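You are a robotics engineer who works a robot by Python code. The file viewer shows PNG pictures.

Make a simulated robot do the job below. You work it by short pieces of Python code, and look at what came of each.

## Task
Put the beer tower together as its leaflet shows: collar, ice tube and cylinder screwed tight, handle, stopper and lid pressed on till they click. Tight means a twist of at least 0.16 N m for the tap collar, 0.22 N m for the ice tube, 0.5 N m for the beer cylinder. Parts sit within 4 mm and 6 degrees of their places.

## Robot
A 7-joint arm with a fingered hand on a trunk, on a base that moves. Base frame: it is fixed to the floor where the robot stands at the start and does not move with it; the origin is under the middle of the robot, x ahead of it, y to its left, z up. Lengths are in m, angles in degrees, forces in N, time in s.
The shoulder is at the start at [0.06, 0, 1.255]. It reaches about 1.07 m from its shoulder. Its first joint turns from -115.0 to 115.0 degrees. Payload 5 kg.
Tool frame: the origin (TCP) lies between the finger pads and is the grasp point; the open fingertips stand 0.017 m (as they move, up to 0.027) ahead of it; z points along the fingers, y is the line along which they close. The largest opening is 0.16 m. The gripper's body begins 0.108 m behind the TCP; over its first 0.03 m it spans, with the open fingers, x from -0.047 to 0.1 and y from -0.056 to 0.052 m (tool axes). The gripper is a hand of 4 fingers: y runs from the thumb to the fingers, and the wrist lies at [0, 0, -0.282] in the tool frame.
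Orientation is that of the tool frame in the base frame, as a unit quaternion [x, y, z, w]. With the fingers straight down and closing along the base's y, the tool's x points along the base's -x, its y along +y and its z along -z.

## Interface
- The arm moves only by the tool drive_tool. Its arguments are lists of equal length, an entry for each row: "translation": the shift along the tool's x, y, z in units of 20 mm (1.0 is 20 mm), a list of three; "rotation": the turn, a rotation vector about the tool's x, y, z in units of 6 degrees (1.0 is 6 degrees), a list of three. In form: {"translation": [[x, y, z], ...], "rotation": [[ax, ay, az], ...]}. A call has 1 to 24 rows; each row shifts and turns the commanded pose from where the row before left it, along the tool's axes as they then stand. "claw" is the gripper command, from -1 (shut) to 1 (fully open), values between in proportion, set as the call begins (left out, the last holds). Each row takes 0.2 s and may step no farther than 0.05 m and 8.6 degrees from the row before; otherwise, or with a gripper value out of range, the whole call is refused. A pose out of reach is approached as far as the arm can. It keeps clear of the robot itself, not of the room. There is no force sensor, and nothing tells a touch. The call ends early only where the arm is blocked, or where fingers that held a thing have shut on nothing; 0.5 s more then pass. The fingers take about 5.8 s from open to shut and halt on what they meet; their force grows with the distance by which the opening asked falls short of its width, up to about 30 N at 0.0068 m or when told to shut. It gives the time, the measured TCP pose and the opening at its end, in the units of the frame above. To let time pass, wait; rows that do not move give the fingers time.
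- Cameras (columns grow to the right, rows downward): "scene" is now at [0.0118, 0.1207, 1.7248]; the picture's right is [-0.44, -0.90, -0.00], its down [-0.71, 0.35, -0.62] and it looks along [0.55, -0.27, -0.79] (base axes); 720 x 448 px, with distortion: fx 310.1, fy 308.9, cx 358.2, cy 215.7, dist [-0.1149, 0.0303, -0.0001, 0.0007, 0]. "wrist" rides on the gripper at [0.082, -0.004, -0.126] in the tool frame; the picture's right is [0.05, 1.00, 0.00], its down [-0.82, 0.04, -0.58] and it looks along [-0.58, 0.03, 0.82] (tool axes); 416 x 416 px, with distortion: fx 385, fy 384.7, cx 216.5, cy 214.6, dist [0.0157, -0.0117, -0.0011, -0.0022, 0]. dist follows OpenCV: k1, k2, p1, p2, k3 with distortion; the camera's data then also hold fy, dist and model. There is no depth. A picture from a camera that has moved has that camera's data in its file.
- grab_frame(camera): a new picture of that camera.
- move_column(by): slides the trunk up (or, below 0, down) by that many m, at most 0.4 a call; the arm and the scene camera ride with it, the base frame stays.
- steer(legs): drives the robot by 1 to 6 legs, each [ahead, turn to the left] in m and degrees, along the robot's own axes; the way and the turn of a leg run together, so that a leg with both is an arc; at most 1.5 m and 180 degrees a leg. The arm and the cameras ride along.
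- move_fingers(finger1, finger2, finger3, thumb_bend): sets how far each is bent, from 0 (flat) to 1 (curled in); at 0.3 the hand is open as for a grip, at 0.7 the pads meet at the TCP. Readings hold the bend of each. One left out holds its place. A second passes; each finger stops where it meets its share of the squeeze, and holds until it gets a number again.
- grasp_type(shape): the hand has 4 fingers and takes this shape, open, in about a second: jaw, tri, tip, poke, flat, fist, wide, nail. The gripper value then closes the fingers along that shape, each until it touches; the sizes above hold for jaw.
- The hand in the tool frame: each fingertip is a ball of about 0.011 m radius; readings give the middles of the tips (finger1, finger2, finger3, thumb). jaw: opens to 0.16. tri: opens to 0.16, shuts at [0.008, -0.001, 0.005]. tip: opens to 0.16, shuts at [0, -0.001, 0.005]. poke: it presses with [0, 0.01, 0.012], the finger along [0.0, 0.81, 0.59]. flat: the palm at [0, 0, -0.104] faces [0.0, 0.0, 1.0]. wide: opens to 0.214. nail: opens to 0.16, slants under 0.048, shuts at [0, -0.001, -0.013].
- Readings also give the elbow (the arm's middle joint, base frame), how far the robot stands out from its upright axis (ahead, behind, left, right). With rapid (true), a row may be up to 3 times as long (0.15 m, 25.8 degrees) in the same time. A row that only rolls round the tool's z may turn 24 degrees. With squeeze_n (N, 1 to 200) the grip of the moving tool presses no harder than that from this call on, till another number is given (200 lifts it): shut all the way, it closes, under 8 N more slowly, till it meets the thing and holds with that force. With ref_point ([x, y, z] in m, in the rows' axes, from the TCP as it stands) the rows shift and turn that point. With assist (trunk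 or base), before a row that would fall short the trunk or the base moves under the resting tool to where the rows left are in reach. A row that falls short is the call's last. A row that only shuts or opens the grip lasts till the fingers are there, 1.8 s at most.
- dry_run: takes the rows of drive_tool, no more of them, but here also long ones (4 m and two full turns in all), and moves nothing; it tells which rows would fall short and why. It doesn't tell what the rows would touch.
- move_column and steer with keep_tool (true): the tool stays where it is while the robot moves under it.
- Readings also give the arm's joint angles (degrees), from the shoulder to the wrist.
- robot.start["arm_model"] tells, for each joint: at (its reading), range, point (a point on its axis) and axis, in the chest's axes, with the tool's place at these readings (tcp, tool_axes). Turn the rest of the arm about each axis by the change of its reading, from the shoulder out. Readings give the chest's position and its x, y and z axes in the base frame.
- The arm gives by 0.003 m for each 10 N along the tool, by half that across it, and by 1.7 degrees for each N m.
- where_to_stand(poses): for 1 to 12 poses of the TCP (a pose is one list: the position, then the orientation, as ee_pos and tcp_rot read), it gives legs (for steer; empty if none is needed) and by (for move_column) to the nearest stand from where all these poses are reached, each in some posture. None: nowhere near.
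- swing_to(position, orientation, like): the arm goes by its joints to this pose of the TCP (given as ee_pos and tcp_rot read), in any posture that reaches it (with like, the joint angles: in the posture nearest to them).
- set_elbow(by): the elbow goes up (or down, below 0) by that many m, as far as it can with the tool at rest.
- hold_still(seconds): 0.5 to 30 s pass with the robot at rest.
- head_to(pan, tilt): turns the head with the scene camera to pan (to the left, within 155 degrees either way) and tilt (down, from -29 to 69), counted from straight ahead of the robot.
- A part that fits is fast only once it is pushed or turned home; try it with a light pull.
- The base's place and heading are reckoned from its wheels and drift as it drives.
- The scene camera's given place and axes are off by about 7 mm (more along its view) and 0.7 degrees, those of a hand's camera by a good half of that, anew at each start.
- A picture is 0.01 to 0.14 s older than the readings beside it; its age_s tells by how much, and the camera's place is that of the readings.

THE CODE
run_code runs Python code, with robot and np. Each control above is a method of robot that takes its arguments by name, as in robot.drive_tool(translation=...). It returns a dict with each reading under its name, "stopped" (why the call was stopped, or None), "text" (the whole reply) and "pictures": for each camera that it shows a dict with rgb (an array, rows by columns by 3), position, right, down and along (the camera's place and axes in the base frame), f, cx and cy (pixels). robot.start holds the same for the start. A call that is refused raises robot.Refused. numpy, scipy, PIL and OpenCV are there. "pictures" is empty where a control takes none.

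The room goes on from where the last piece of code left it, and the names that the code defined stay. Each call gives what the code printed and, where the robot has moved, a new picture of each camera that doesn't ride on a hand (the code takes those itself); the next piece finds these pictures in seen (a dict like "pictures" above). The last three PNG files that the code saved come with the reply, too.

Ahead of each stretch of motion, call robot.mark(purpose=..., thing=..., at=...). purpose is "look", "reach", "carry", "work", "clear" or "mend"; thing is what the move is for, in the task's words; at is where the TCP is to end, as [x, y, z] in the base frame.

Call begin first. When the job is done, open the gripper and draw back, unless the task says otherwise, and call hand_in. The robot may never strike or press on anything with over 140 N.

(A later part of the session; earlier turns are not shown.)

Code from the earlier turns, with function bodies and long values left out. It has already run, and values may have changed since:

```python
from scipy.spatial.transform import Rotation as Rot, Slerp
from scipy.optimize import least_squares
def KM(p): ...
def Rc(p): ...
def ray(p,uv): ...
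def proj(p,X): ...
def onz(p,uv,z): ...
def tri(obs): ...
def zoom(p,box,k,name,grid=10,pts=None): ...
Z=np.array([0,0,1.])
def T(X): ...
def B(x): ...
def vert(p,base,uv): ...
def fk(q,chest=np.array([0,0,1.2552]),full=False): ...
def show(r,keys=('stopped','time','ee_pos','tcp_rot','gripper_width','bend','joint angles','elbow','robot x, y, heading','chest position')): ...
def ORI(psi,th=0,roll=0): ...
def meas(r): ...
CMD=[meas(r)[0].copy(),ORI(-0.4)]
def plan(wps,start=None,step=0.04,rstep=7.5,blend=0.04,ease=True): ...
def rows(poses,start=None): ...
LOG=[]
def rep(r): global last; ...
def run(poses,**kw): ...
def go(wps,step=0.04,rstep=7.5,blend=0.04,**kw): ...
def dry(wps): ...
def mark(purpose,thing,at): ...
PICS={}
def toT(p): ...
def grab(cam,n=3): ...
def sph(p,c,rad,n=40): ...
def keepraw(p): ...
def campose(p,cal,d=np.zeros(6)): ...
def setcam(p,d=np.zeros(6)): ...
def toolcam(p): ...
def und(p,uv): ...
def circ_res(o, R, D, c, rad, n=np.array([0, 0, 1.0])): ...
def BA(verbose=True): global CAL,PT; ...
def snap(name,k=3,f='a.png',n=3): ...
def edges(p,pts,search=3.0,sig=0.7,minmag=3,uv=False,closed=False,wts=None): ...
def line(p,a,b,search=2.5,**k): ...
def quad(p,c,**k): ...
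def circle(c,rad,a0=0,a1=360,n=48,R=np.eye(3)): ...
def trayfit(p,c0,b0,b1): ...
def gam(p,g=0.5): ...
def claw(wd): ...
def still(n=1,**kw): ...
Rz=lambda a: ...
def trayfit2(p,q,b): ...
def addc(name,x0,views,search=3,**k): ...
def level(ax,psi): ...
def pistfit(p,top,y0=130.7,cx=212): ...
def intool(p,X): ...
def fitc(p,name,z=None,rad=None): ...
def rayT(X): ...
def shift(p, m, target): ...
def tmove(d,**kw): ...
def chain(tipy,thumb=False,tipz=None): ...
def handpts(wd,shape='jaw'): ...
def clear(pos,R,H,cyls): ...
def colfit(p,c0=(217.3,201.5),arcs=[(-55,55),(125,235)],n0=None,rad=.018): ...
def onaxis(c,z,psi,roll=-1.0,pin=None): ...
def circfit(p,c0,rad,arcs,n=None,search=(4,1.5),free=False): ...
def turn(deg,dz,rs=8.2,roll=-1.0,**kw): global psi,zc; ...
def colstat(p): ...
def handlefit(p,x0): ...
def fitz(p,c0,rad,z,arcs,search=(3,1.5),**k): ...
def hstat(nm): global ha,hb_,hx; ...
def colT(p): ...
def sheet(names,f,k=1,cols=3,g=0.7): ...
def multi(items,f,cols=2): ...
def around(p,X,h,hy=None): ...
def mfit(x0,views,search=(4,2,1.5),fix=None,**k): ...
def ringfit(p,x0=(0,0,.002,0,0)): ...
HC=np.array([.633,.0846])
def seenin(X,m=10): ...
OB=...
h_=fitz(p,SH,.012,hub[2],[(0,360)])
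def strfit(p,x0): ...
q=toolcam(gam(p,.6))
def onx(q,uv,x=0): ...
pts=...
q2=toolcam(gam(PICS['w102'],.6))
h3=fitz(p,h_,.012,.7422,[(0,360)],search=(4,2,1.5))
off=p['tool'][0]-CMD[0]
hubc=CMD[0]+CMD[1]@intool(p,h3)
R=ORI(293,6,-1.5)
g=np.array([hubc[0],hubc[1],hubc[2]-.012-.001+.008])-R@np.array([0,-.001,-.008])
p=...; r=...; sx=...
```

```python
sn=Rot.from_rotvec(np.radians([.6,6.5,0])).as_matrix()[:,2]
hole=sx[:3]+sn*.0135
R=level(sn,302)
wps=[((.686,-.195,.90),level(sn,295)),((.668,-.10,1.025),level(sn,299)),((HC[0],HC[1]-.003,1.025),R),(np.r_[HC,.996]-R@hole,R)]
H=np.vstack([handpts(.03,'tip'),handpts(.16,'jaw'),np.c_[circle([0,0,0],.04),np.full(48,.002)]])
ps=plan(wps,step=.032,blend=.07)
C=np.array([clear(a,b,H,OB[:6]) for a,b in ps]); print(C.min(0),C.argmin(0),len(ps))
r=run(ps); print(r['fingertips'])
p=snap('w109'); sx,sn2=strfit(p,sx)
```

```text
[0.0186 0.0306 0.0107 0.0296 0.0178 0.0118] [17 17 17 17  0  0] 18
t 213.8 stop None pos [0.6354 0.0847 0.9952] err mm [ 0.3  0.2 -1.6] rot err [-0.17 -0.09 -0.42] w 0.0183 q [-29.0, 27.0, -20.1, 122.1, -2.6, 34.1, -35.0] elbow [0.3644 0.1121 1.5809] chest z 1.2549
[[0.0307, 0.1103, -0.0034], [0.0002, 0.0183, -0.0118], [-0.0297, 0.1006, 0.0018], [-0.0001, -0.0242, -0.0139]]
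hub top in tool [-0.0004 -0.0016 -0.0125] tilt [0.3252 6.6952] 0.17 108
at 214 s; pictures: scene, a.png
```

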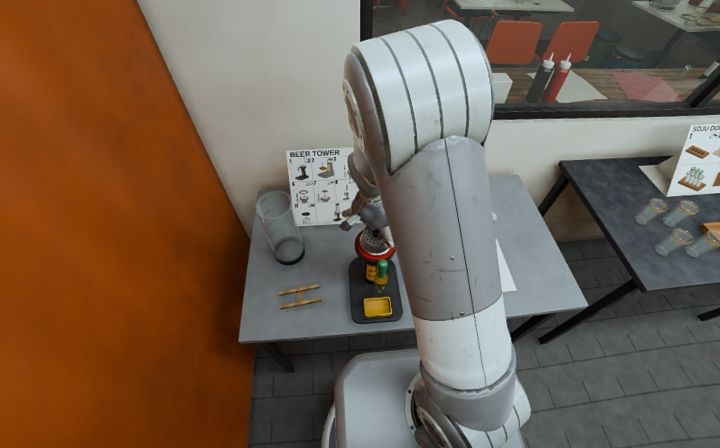

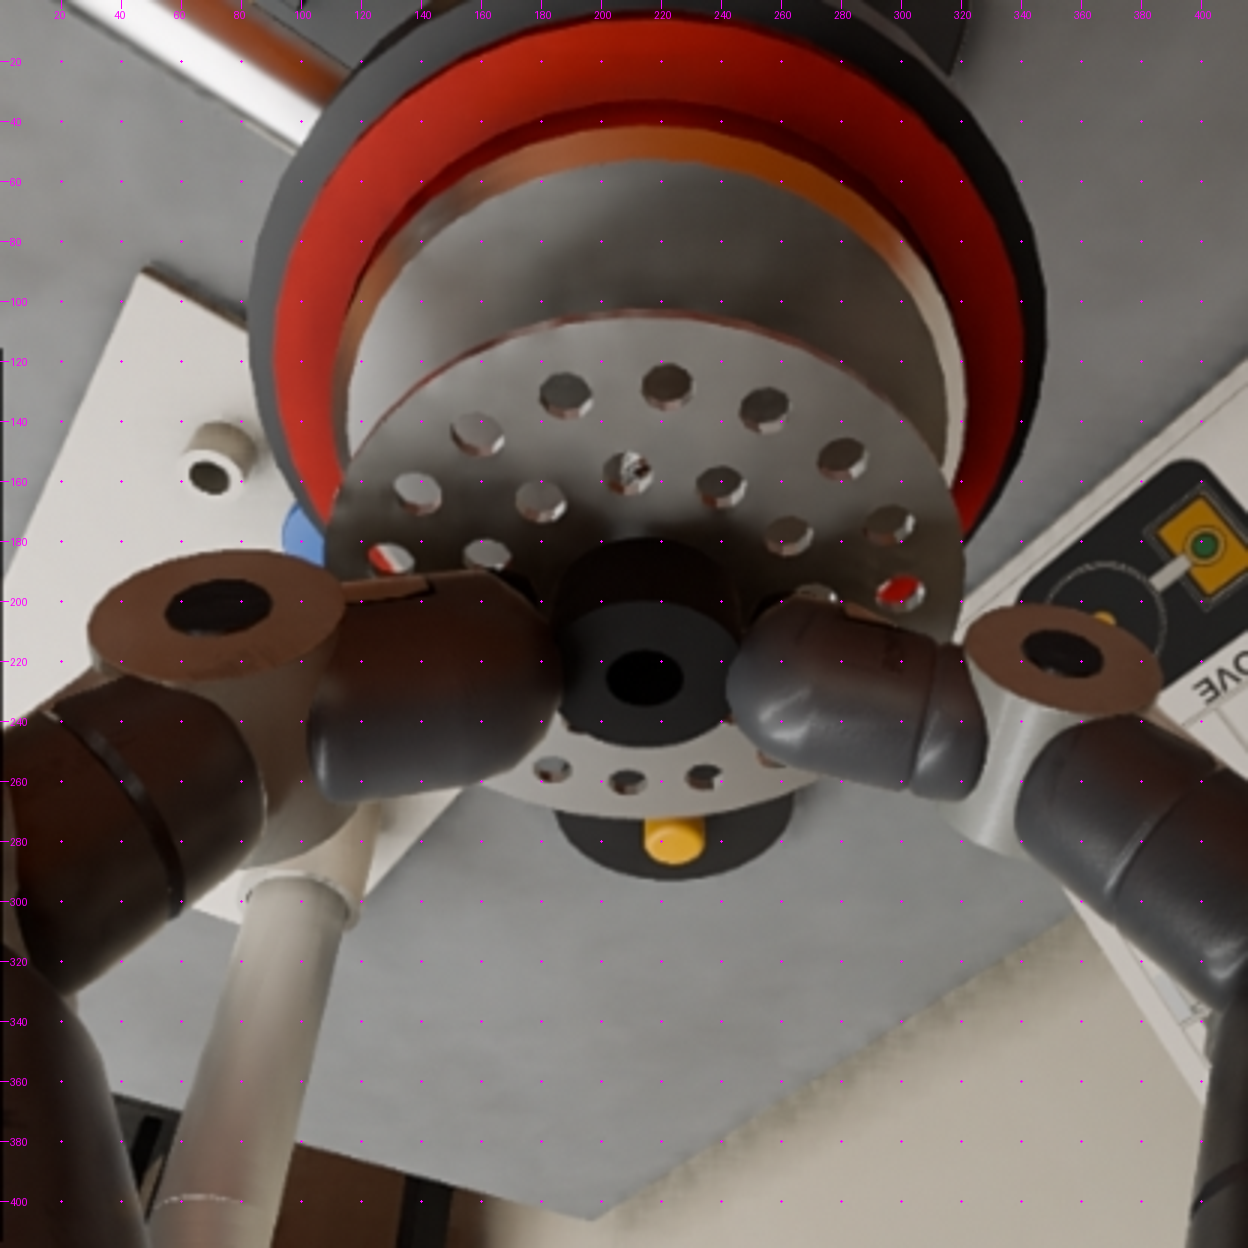

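```python
def headfit(p,az,half=95,parts=(0,1,2),arcs=None):
    """az: azimuth of the camera side; returns centre of steel top in the picture's frame"""
    G=[(.044,0.),(.047,-.003),(.062,-.016)]; x=np.r_[HC,.962]
    for sr in(4,2,1.5):
        E=[]
        for i in parts:
            rad,dz=G[i]; ar=arcs[i] if arcs else ([(az-half,az+half)] if i<2 else [(az-half-10,az-50),(az+50,az+half+10)])
            e=np.vstack([edges(p,circle(x+[0,0,dz],rad,a,b,max(4,int((b-a)/5))),sr if i==2 else min(sr,2.5),minmag=1.5) for a,b in ar])
            if len(e): E.append((rad,dz,und(p,e)))
        so=least_squares(lambda y:np.concatenate([circ_res(p['position'],Rc(p),D,y+[0,0,dz],rad) for rad,dz,D in E]),x,x_scale=1e-3,loss='cauchy',f_scale=.5); x=so.x
    print('head',x,np.median(np.abs(so.fun)).round(2),len(so.fun)); return x
hx=headfit(p,122); hx=headfit(p,122,parts=(0,1))
tp,tR=p['tool']; hole=sx[:3]+sn2*.0135; hw=tp+tR@hole; print(hw,hx-hw,tR@sn2)
zoom(p,(70,0,370,200),4,'a.png',20,pts=np.vstack([circle(hx,.044),circle(hx-[0,0,.003],.047),circle(hx-[0,0,.016],.062)]))
```

```text
head [0.6335 0.0836 0.9617] 0.12 97
head [0.6334 0.0836 0.962 ] 0.1 75
[0.6328 0.0834 0.9952] [ 0.0006  0.0002 -0.0332] [ 0.0045  0.0026 -1.    ]
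at 214 s; pictures: a.png
```

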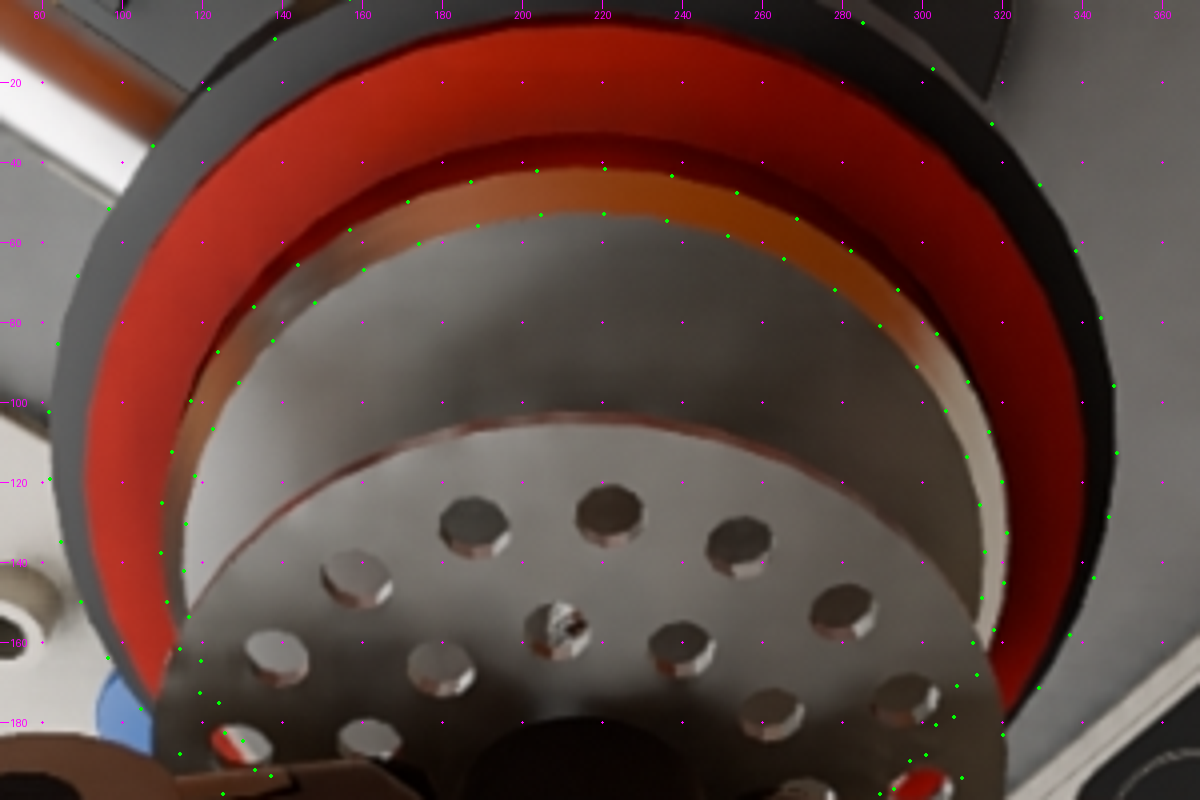

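```python
d=hx-hw; z0=CMD[0][2]; a=CMD[0]+[d[0],d[1],-.004]
r=go([(a,CMD[1]),(a+[0,0,-.009],CMD[1])],step=.004,blend=.001)
p=snap('w110',f='b.png'); s2,sn3=strfit(p,sx); hx=headfit(p,122,80,parts=(0,1,2)); tp,tR=p['tool']; hw=tp+tR@(s2[:3]+sn3*.0135); print(hx-hw)
if (hw-hx)[2]<.0225 and np.linalg.norm(s2[:3]-sx[:3])<.0015:
    r=go([(CMD[0]+[0,0,(hx-hw)[2]],CMD[1])],step=.006)
    p=snap('w111'); s2,sn3=strfit(p,sx); hx=headfit(p,122,70); tp,tR=p['tool']; hw=tp+tR@(s2[:3]+sn3*.0135); print(hx-hw)
```

```text
t 215.2 stop None pos [0.6352 0.0851 0.9831] err mm [-0.5  0.5 -0.7] rot err [-0.17 -0.09 -0.42] w 0.0183 q [-28.2, 28.6, -19.3, 122.1, -1.5, 32.2, -34.9] elbow [0.3726 0.1153 1.5762] chest z 1.2549
hub top in tool [-0.0001 -0.0016 -0.0128] tilt [0.6282 6.5541] 0.16 109
head [0.6336 0.0848 0.9608] 0.15 80
[ 0.0004 -0.     -0.0218]
t 216.5 stop None pos [0.6352 0.0847 0.9626] err mm [-0.5  0.   0.6] rot err [-0.17 -0.09 -0.42] w 0.0183 q [-27.1, 31.2, -18.1, 122.0, 0.2, 29.3, -34.6] elbow [0.3899 0.1216 1.5657] chest z 1.255
hub top in tool [-0.0005 -0.0016 -0.0129] tilt [0.922  6.3514] 0.3 105
head [0.6338 0.0847 0.9619] 0.15 68
[ 0.0002  0.0003 -0.0009]
at 216 s; pictures: scene, b.png, a.png
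```

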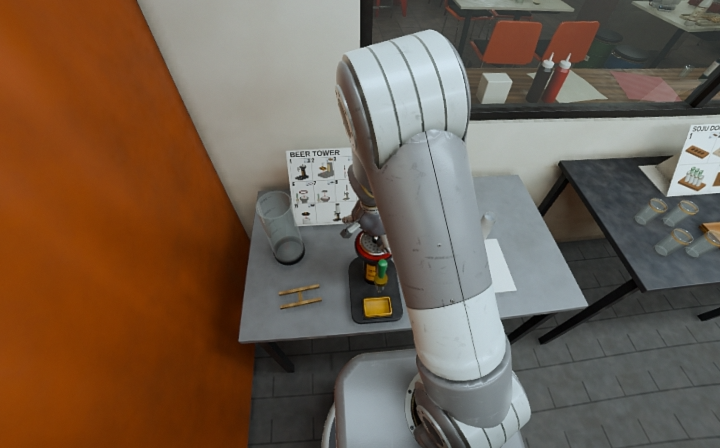

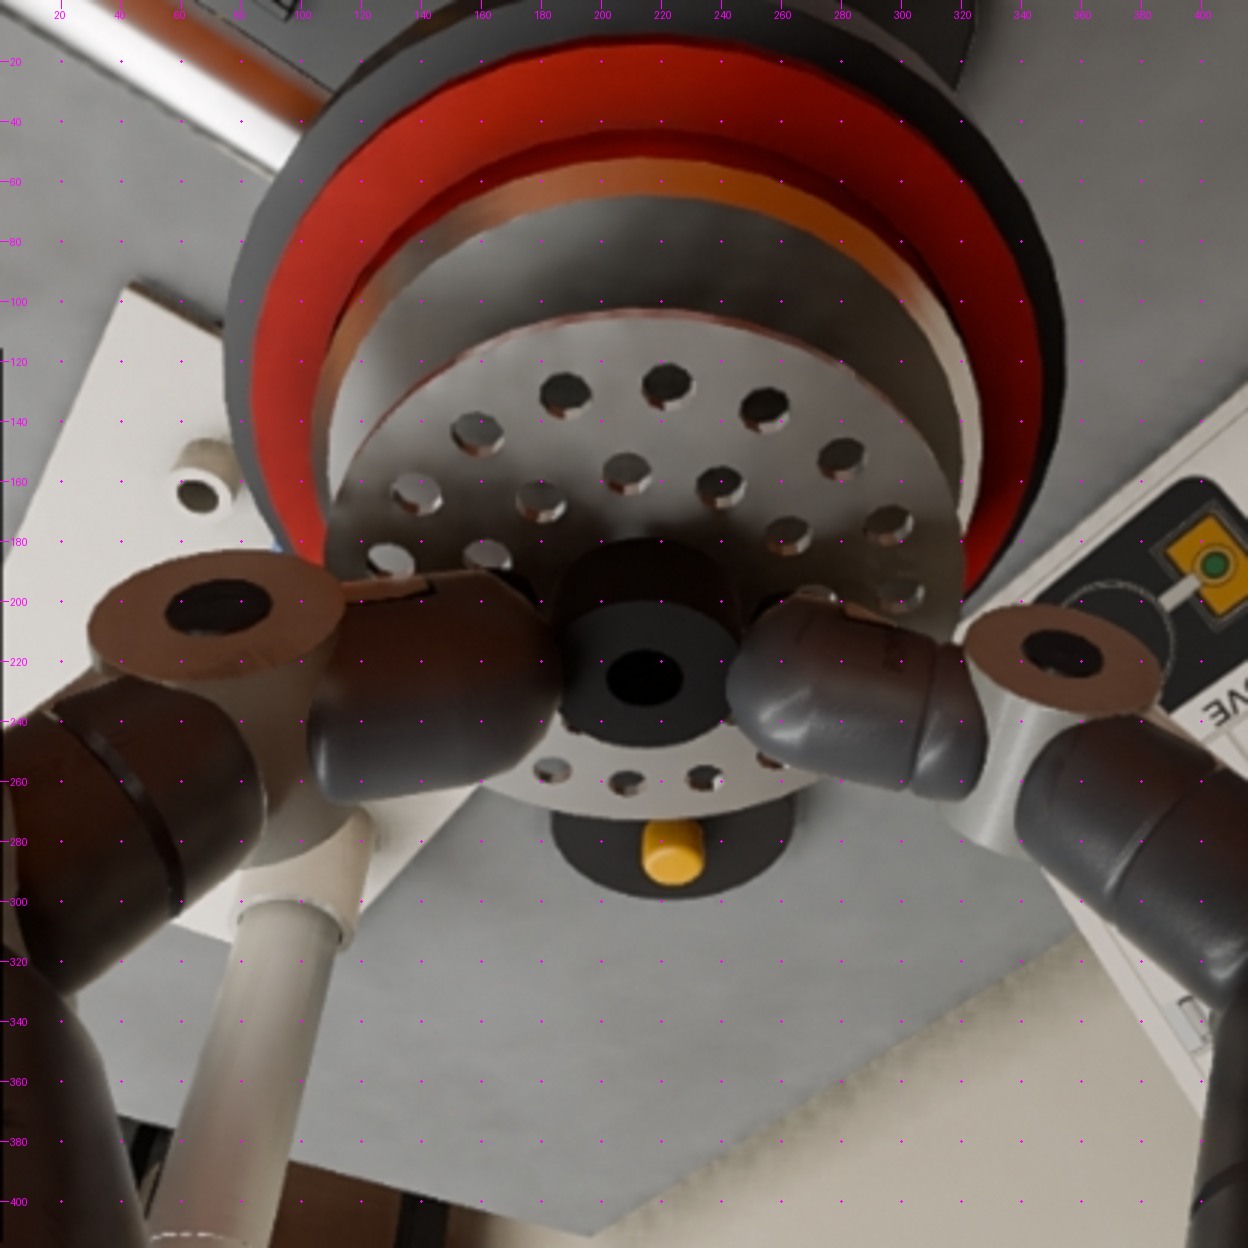

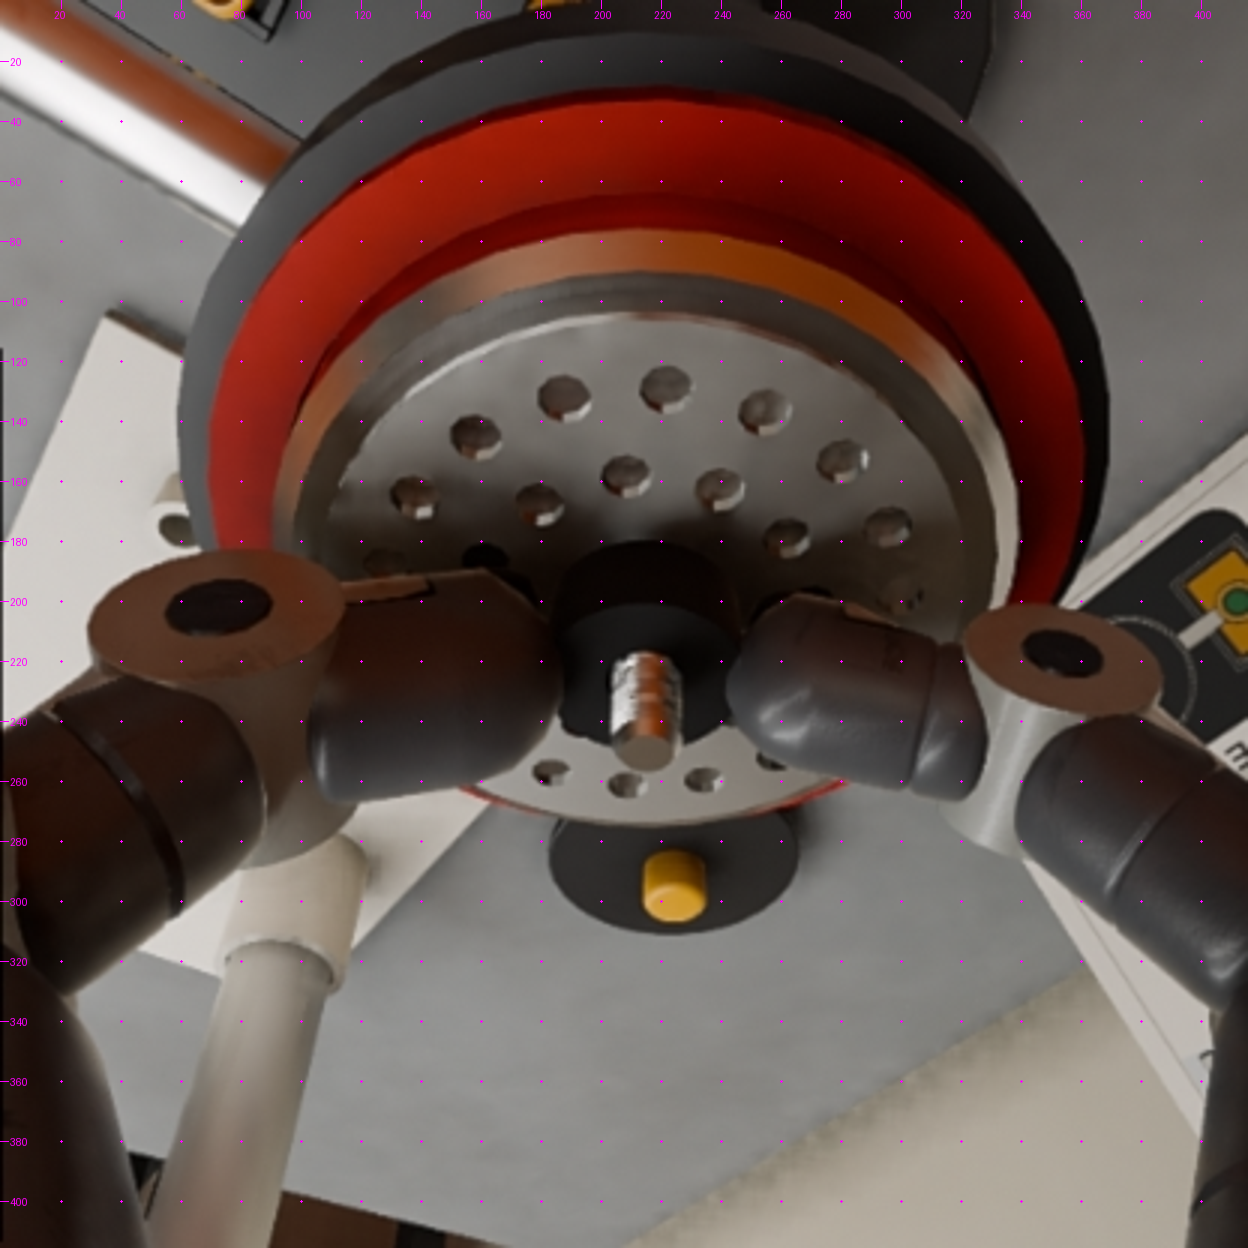

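```python
mark('clear','strainer',CMD[0]+[0,0,.06])
r=still(1,claw=claw(.036),squeeze_n=20)
r=go([(CMD[0]+[0,0,.035],CMD[1]),(CMD[0]+[.008,-.02,.07],ORI(312,4,-1))],step=.025,blend=.02)
p=snap('w112',f='b.png')
TB=np.array([.7027,-.2962,.95])
mark('reach','ice tube',TB-[0,0,.015])
rep(robot.grasp_type(shape='jaw'))
R=ORI(380,0,-1)
r=go([((.69,-.24,1.035),ORI(372,0,-1)),(TB+[0,0,.05],R)],claw=claw(.075),blend=.06,rstep=8.3); print(r['fingertips'],r["joints allow a turn about the tool's z of"])
p=snap('w113')
```

```text
t 218.0 stop None pos [0.6351 0.0851 0.9624] err mm [-0.6  0.4  0.4] rot err [-0.03 -0.01 -0.26] w 0.0381 q [-27.1, 31.3, -18.0, 122.0, 0.2, 29.3, -34.6] elbow [0.3893 0.1187 1.5664] chest z 1.2549
t 219.4 stop None pos [0.6441 0.0659 1.0334] err mm [0.4 1.2 1.4] rot err [-0.07 -0.19 -0.02] w 0.0364 q [-20.4, 22.4, -15.6, 120.5, -4.8, 40.1, -51.1] elbow [0.3523 0.078  1.5987] chest z 1.2549
t 220.3 stop None pos [0.6443 0.0657 1.0329] err mm [0.6 1.1 0.9] rot err [-0.18 -0.17 -0.11] w 0.1591 q [-20.5, 22.5, -15.6, 120.5, -4.8, 40.1, -50.9] elbow [0.3532 0.0768 1.5979] chest z 1.2549
t 223.1 stop None pos [ 0.7028 -0.2964  0.9996] err mm [ 0.1 -0.2 -0.4] rot err [ 0.06 -0.05 -0.04] w 0.0744 q [31.9, 43.8, 0.5, 86.9, -15.2, 58.5, -157.8] elbow [ 0.4295 -0.1294  1.5082] chest z 1.2551
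[[0.0303, 0.0478, 0.0072], [-0.0003, 0.0486, 0.0063], [-0.0301, 0.0471, 0.0059], [0.0, -0.0496, 0.0046]] [360.0, -30.0]
at 223 s; pictures: scene, b.png, a.png
```

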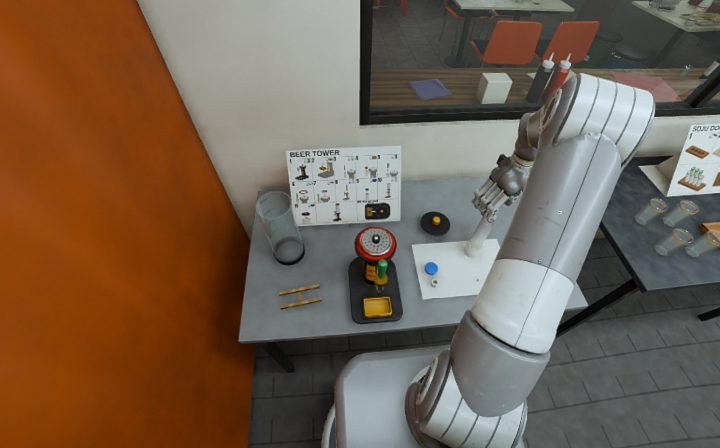

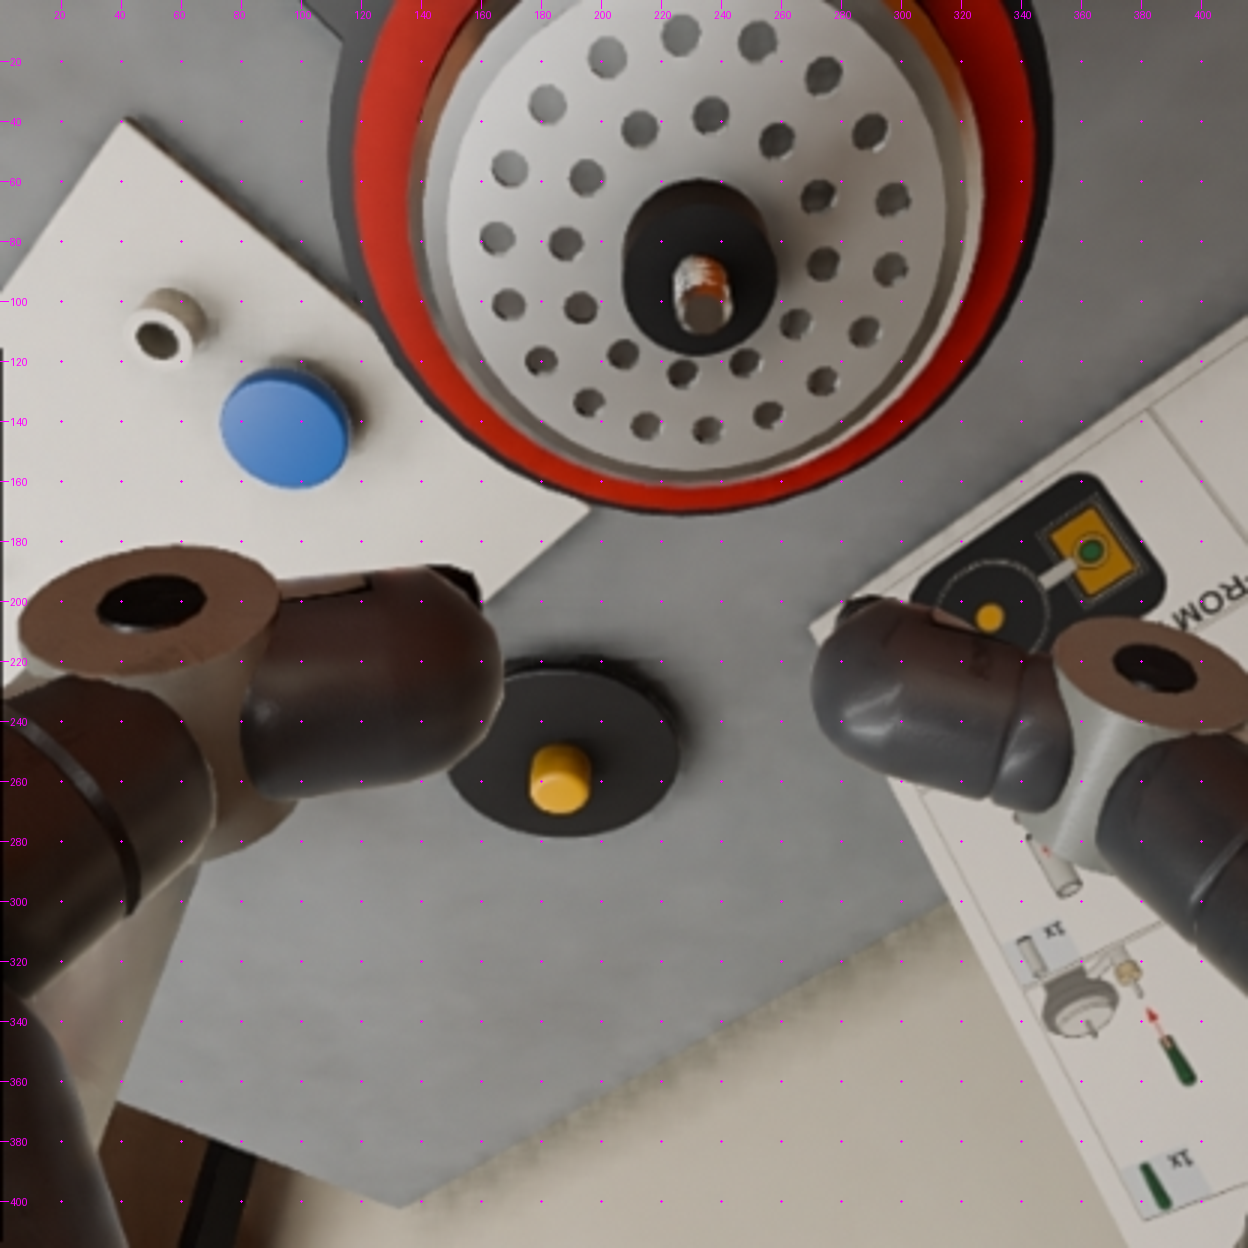

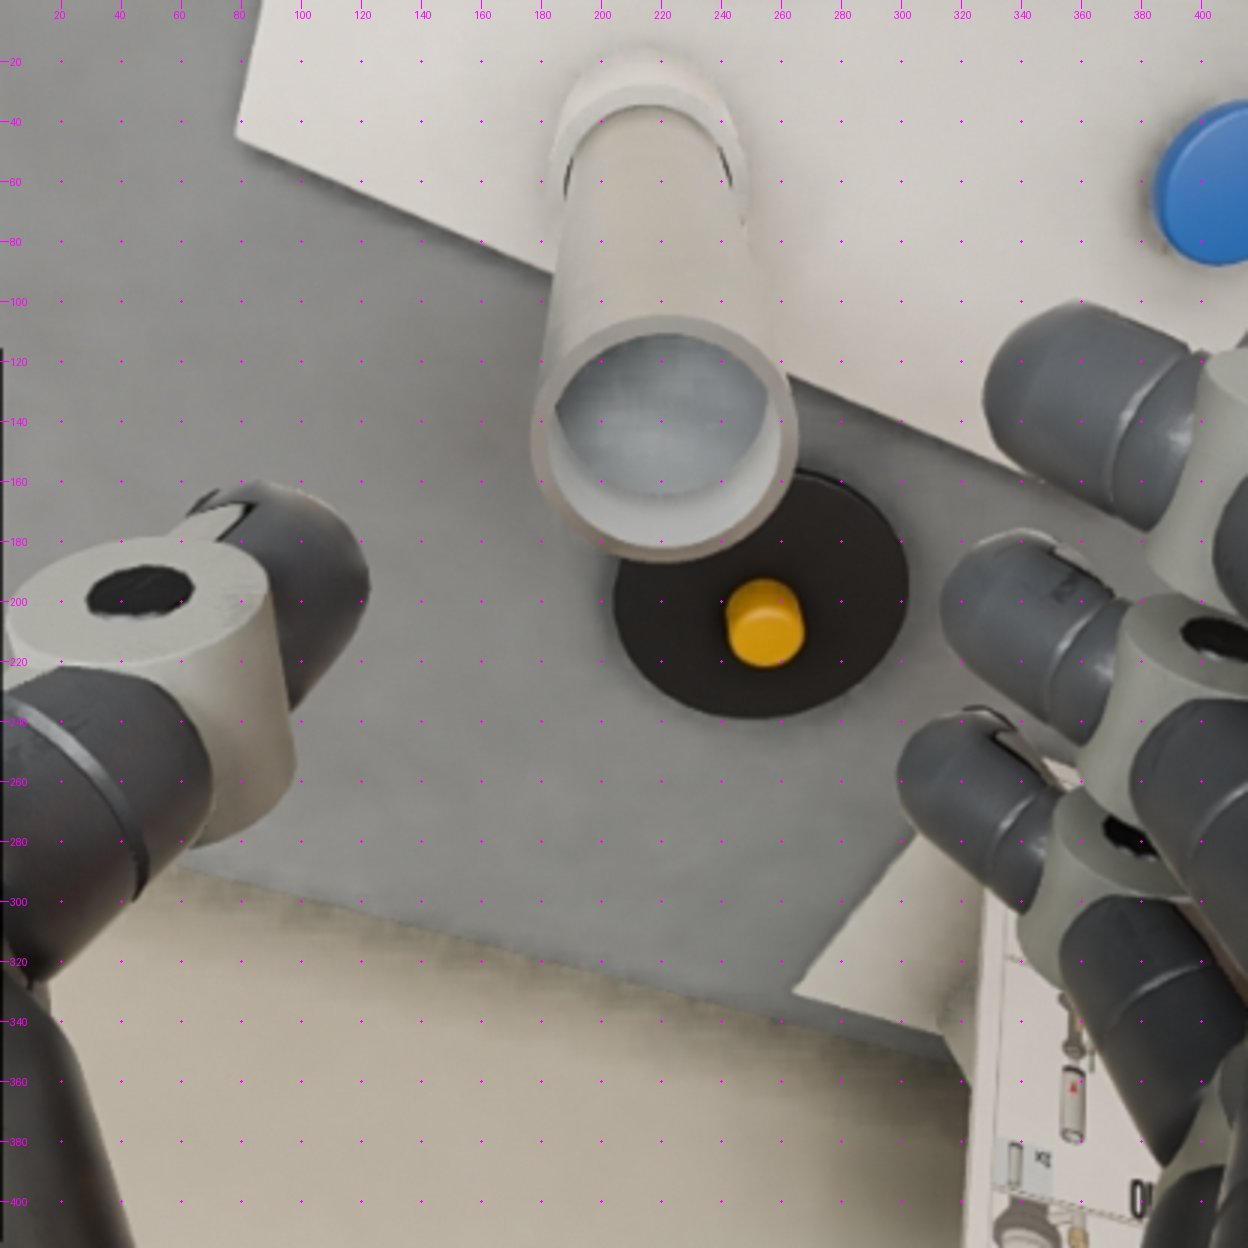

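```python
def sil(p,a,n,rad,t0,t1,side,k=16):
    """silhouette line of a cylinder through a along n"""
    o=np.array(p['position']); e=o-a; e=e-n*(e@n); L=np.linalg.norm(e); e/=L; f=np.cross(n,e); c=rad/L
    return a+rad*(c*e+side*np.sqrt(1-c*c)*f)+np.outer(np.linspace(t0,t1,k),n)
def sil_res(p,D,a,n,rad):
    d=D@Rc(p).T; m=np.cross(d,n); m/=np.linalg.norm(m,axis=1)[:,None]; e=a-np.array(p['position'])
    dh=d-np.outer(d@n,n); t=(dh@e)/np.sum(dh*dh,1)
    return (np.abs(m@e)-rad)/np.abs(t)*385
x=np.array([.7027,-.2962,.022])
VW={'w102':(.79,.822),'w105':(.79,.808),'w113':(.80,.93),'w109':(.8,.88),'w111':(.8,.87)}
for sr in(5,2):
    E={v:und(PICS[v],np.vstack([edges(PICS[v],sil(PICS[v],np.array([x[0],x[1],0]),Z,x[2],*VW[v],s_),sr,minmag=2) for s_ in(1,-1)])) for v in VW}
    so=least_squares(lambda y:np.concatenate([sil_res(PICS[v],D,np.array([y[0],y[1],0]),Z,y[2]) for v,D in E.items()]),x,x_scale=1e-3,loss='soft_l1'); x=so.x
print(x,np.median(np.abs(so.fun)))
print(vert(p,x,(221,149)))
c0=vert(p,x,(221,149))
for rr in(.0215,.022,.0225): tt=circfit(p,c0,rr,[(0,360)],search=(2.5,1.5))
tt=circfit(p,c0,.022,[(0,360)],search=(2.5,1.5)); fitz(p,tt,.019,tt[2],[(0,360)],search=(2,1.5))
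zoom(p,(150,0,300,200),6,'a.png',20,np.vstack([circle(tt,.022,n=24),sil(p,tt,Z,.022,-.16,0,1),sil(p,tt,Z,.022,-.16,0,-1),circle([tt[0],tt[1],.786],.022,n=24)]))
print(p['tool'][0]-CMD[0])
for t,c,R_,d in LOG:
    if d.get('shape')=='jaw' and 77<t<146: print(t,d['gripper_width'],[f[1] for f in d['fingertips']],[f[2] for f in d['fingertips']])
```

```text
[ 0.7026 -0.2945  0.0217] 0.6786728281905632
[ 0.7024 -0.2942  0.9461]
circ [ 0.6998 -0.2955  0.9517] n 59 med 0.06
circ [ 0.7014 -0.2946  0.9478] n 59 med 0.06
circ [ 0.7031 -0.2938  0.9438] n 59 med 0.06
circ [ 0.7014 -0.2946  0.9478] n 59 med 0.06
fitz [ 0.7014 -0.2946  0.019 ] 60 0.05
[-0.0008 -0.0008 -0.001 ]
81.2 0.0454 [0.0349, 0.0331, 0.033, -0.0361] [0.0057, 0.0069, 0.0059, 0.004]
82.5 0.0309 [0.0182, 0.0263, 0.0191, -0.0268] [0.0038, 0.0061, 0.0042, 0.0032]
85.2 0.0286 [0.0178, 0.0258, 0.0171, -0.0273] [0.005, 0.0069, 0.0048, 0.0033]
87.9 0.0274 [0.0184, 0.0269, 0.0201, -0.0273] [0.0048, 0.0072, 0.0053, 0.0033]
90.6 0.027 [0.0184, 0.0262, 0.0196, -0.0273] [0.0048, 0.0068, 0.0048, 0.0033]
92.4 0.0271 [0.0205, 0.0262, 0.0198, -0.0277] [0.0043, 0.0068, 0.0053, 0.004]
94.2 0.027 [0.0205, 0.0262, 0.0198, -0.0277] [0.0043, 0.0068, 0.0053, 0.004]
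96.0 0.0271 [0.0205, 0.0271, 0.0198, -0.0261] [0.0043, 0.0065, 0.0053, 0.0039]
97.1 0.0455 [0.0337, 0.0344, 0.0334, -0.0354] [0.0065, 0.0069, 0.0057, 0.0046]
100.5 0.0469 [0.0334, 0.0342, 0.034, -0.0367] [0.0068, 0.006, 0.0065, 0.0037]
101.7 0.0304 [0.0217, 0.0278, 0.0222, -0.0262] [0.0056, 0.0062, 0.0051, 0.0038]
103.6 0.0272 [0.0191, 0.0278, 0.0195, -0.0255] [0.0055, 0.0062, 0.0051, 0.0037]
105.4 0.0281 [0.0207, 0.0278, 0.0222, -0.0268] [0.0048, 0.0062, 0.0053, 0.0042]
107.6 0.0274 [0.0221, 0.0267, 0.023, -0.0268] [0.0064, 0.0061, 0.0057, 0.0042]
109.8 0.0273 [0.0207, 0.0279, 0.0217, -0.0268] [0.0057, 0.0071, 0.0044, 0.0042]
111.6 0.0273 [0.0207, 0.0279, 0.0217, -0.0268] [0.0057, 0.0071, 0.0044, 0.0042]
112.6 0.0482 [0.0319, 0.0345, 0.0319, -0.0367] [0.006, 0.0062, 0.0058, 0.0038]
116.1 0.0489 [0.0351, 0.0345, 0.034, -0.0367] [0.0071, 0.0062, 0.0065, 0.0038]
117.3 0.0321 [0.023, 0.0269, 0.0227, -0.0263] [0.0052, 0.0059, 0.0054, 0.0028]
119.2 0.0284 [0.0191, 0.0276, 0.019, -0.0263] [0.0051, 0.0053, 0.0043, 0.0028]
121.5 0.0274 [0.0207, 0.0266, 0.0202, -0.0269] [0.0061, 0.0074, 0.0056, 0.0049]
123.7 0.0266 [0.0196, 0.0266, 0.0202, -0.0269] [0.0047, 0.0074, 0.0056, 0.0049]
126.0 0.0272 [0.0196, 0.028, 0.0202, -0.026] [0.0047, 0.0075, 0.0056, 0.0039]
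127.9 0.0262 [0.0194, 0.0292, 0.0191, -0.0249] [0.0046, 0.007, 0.0051, 0.0037]
129.0 0.049 [0.0328, 0.0362, 0.0327, -0.0366] [0.0062, 0.0068, 0.006, 0.0046]
133.0 0.0497 [0.0335, 0.0356, 0.0344, -0.0366] [0.0059, 0.0067, 0.0062, 0.0046]
134.3 0.0326 [0.0211, 0.0297, 0.021, -0.0253] [0.0036, 0.0055, 0.0044, 0.0027]
136.6 0.027 [0.0199, 0.0281, 0.0198, -0.0252] [0.0056, 0.0071, 0.0052, 0.0038]
138.8 0.0272 [0.0208, 0.0281, 0.0212, -0.0255] [0.006, 0.0071, 0.0051, 0.0044]
141.0 0.0273 [0.0208, 0.0281, 0.0212, -0.0255] [0.006, 0.0071, 0.0051, 0.0044]
142.3 0.0268 [0.0197, 0.0275, 0.0197, -0.0243] [0.006, 0.0088, 0.0047, 0.0036]
143.4 0.0226 [0.0089, 0.0291, 0.0081, -0.0222] [0.0016, 0.008, 0.0005, 0.0024]
144.3 0.022 [0.0089, 0.0312, 0.0081, -0.0213] [0.0016, 0.0081, 0.0005, 0.0031]
145.1 0.0203 [0.0072, 0.0321, 0.0064, -0.0196] [0.0022, 0.0075, 0.0019, 0.0027]
at 223 s; pictures: a.png
```

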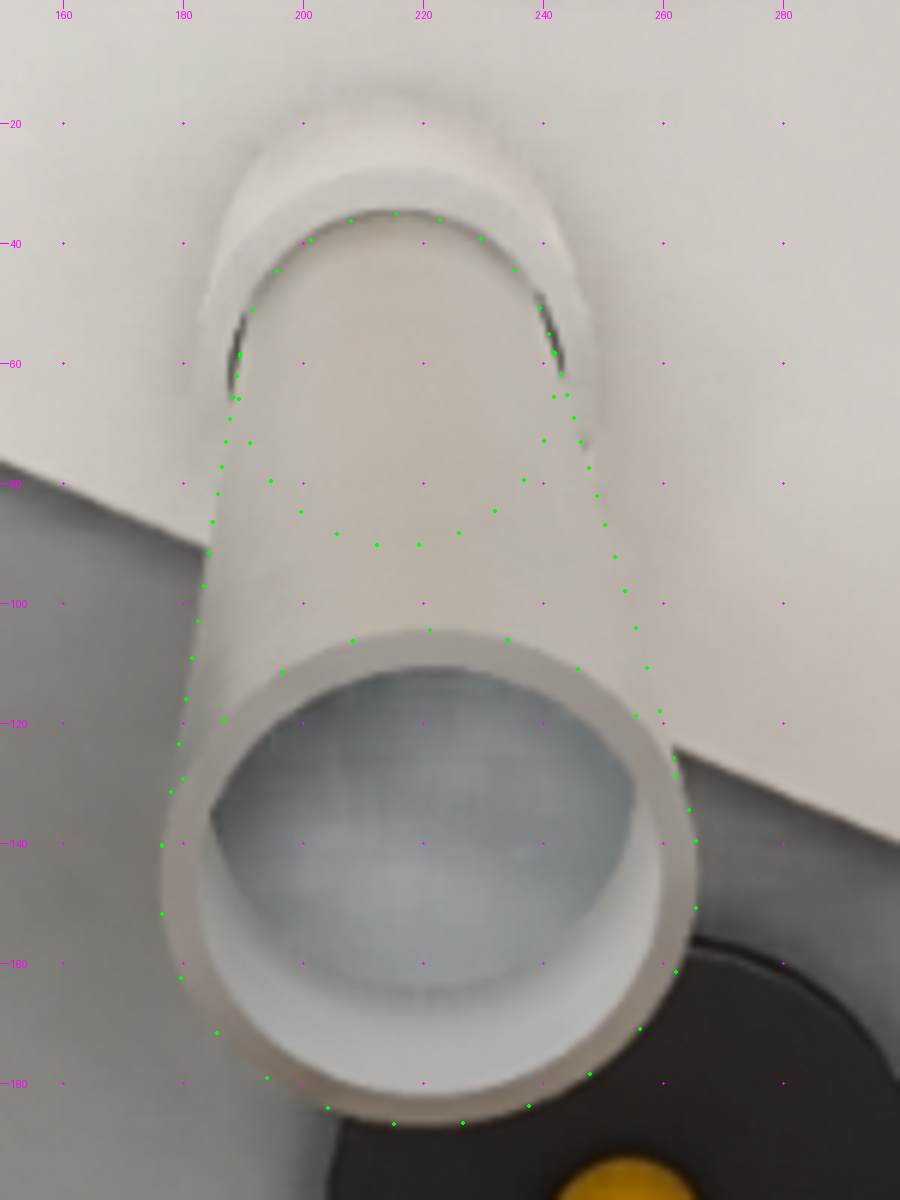

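```python
TB=np.array([.702,-.2942,.9485])
R=ORI(380,0,-1); g=TB-[0,0,.04]-R@np.array([0,.002,.005])
mark('reach','ice tube',g)
r=go([(g,R)],step=.025,claw=claw(.06))
r=still(1,claw=-1,squeeze_n=22); print(r['fingertips'])
p=snap('w114')
```

```text
t 224.6 stop None pos [ 0.7025 -0.2971  0.9143] err mm [-0.3 -0.9  0.8] rot err [-0.05 -0.1  -0.16] w 0.0595 q [31.6, 51.9, 0.1, 86.5, -12.1, 49.1, -155.3] elbow [ 0.4551 -0.1467  1.465 ] chest z 1.2546
t 228.2 stop None pos [ 0.7026 -0.2969  0.9139] err mm [-0.1 -0.7  0.4] rot err [ 0.06 -0.05 -0.16] w 0.0213 q [31.7, 51.9, 0.2, 86.5, -12.1, 49.2, -155.4] elbow [ 0.4543 -0.1469  1.4613] chest z 1.2546
[[0.0303, -0.0006, 0.0055], [-0.0003, 0.0317, 0.0076], [-0.0298, 0.0053, 0.0055], [0.0002, -0.0286, 0.0045]]
at 228 s; pictures: scene, a.png
```

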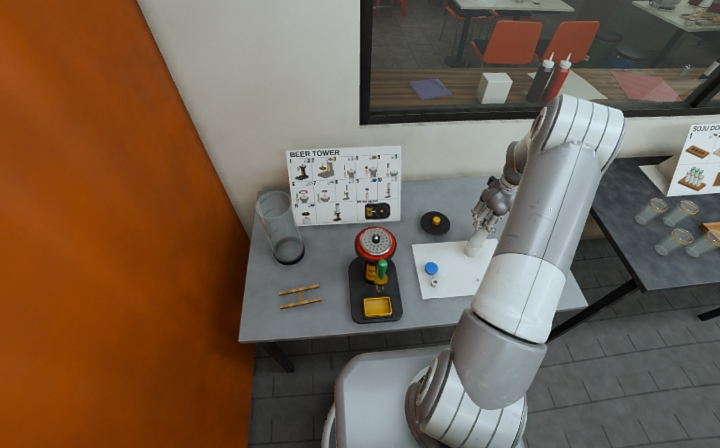

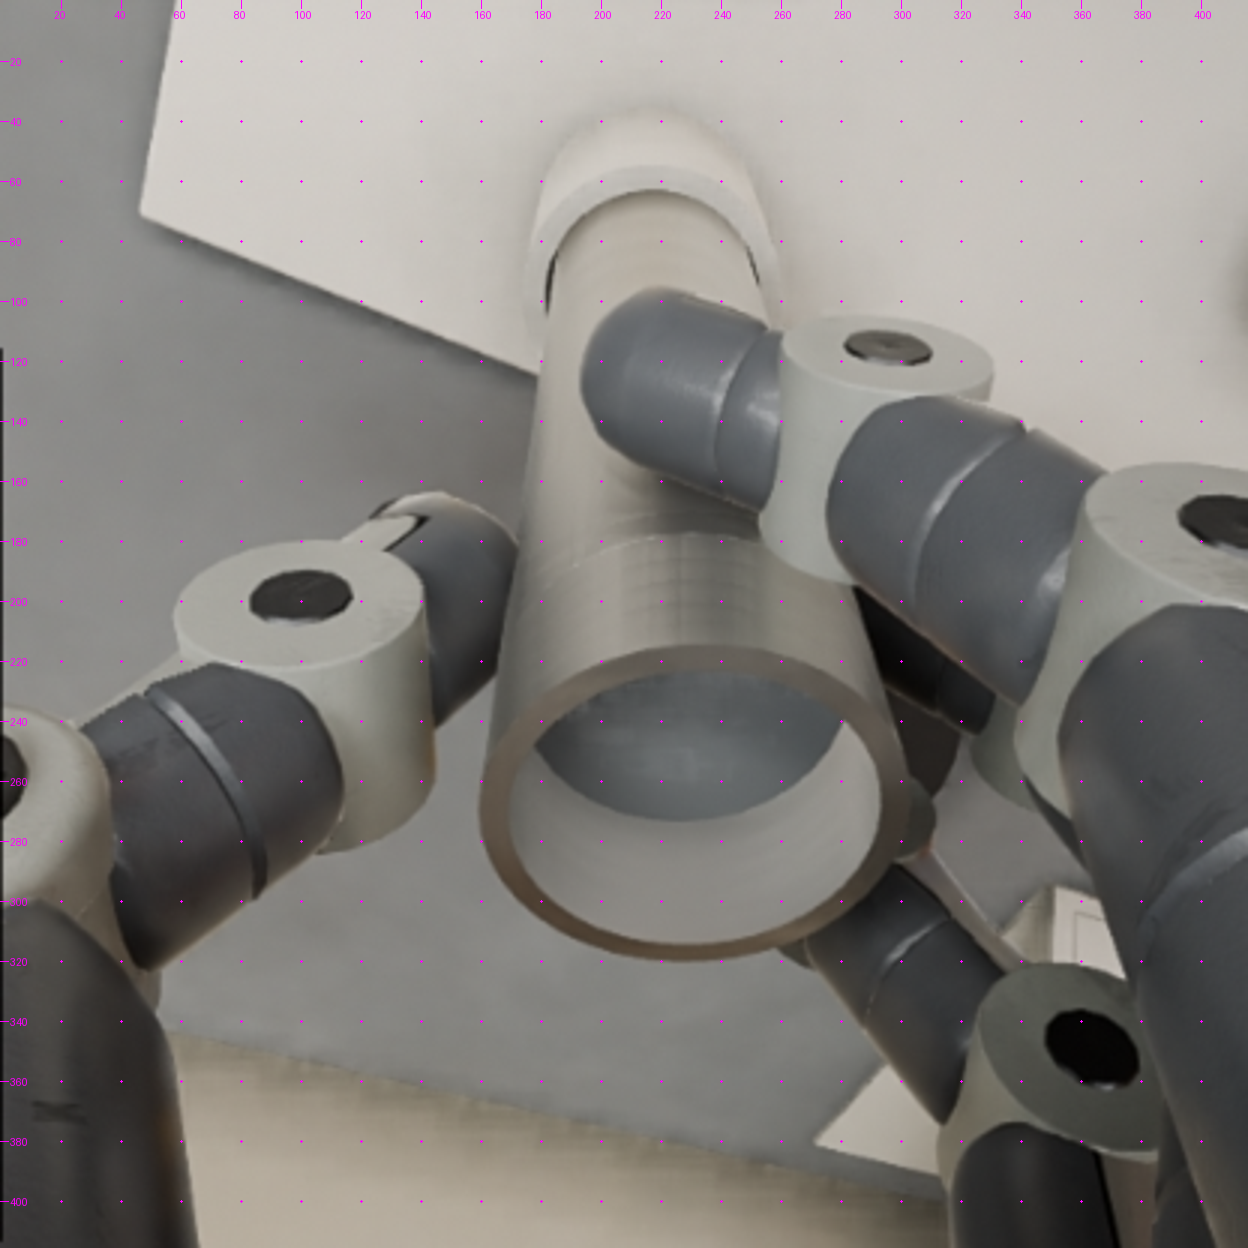

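```python
mark('carry','ice tube',(HC[0],HC[1],1.165))
r=go([(CMD[0]+[0,0,.085],CMD[1])],step=.018); print(r['fingertips'])
p=snap('w115')
zoom(p,(160,0,280,120),9,'b.png',10)
```

```text
t 229.9 stop None pos [ 0.7019 -0.2962  1.0002] err mm [-0.8 -0.   1.7] rot err [-0.01 -0.2  -0.16] w 0.0202 q [31.8, 43.6, 0.5, 87.2, -15.1, 58.2, -157.6] elbow [ 0.4274 -0.1303  1.51  ] chest z 1.2546
[[0.0295, -0.0014, 0.0047], [-0.0003, 0.0317, 0.0076], [-0.0298, 0.0052, 0.0049], [-0.0006, -0.0277, 0.0031]]
at 230 s; pictures: scene, a.png, b.png
```

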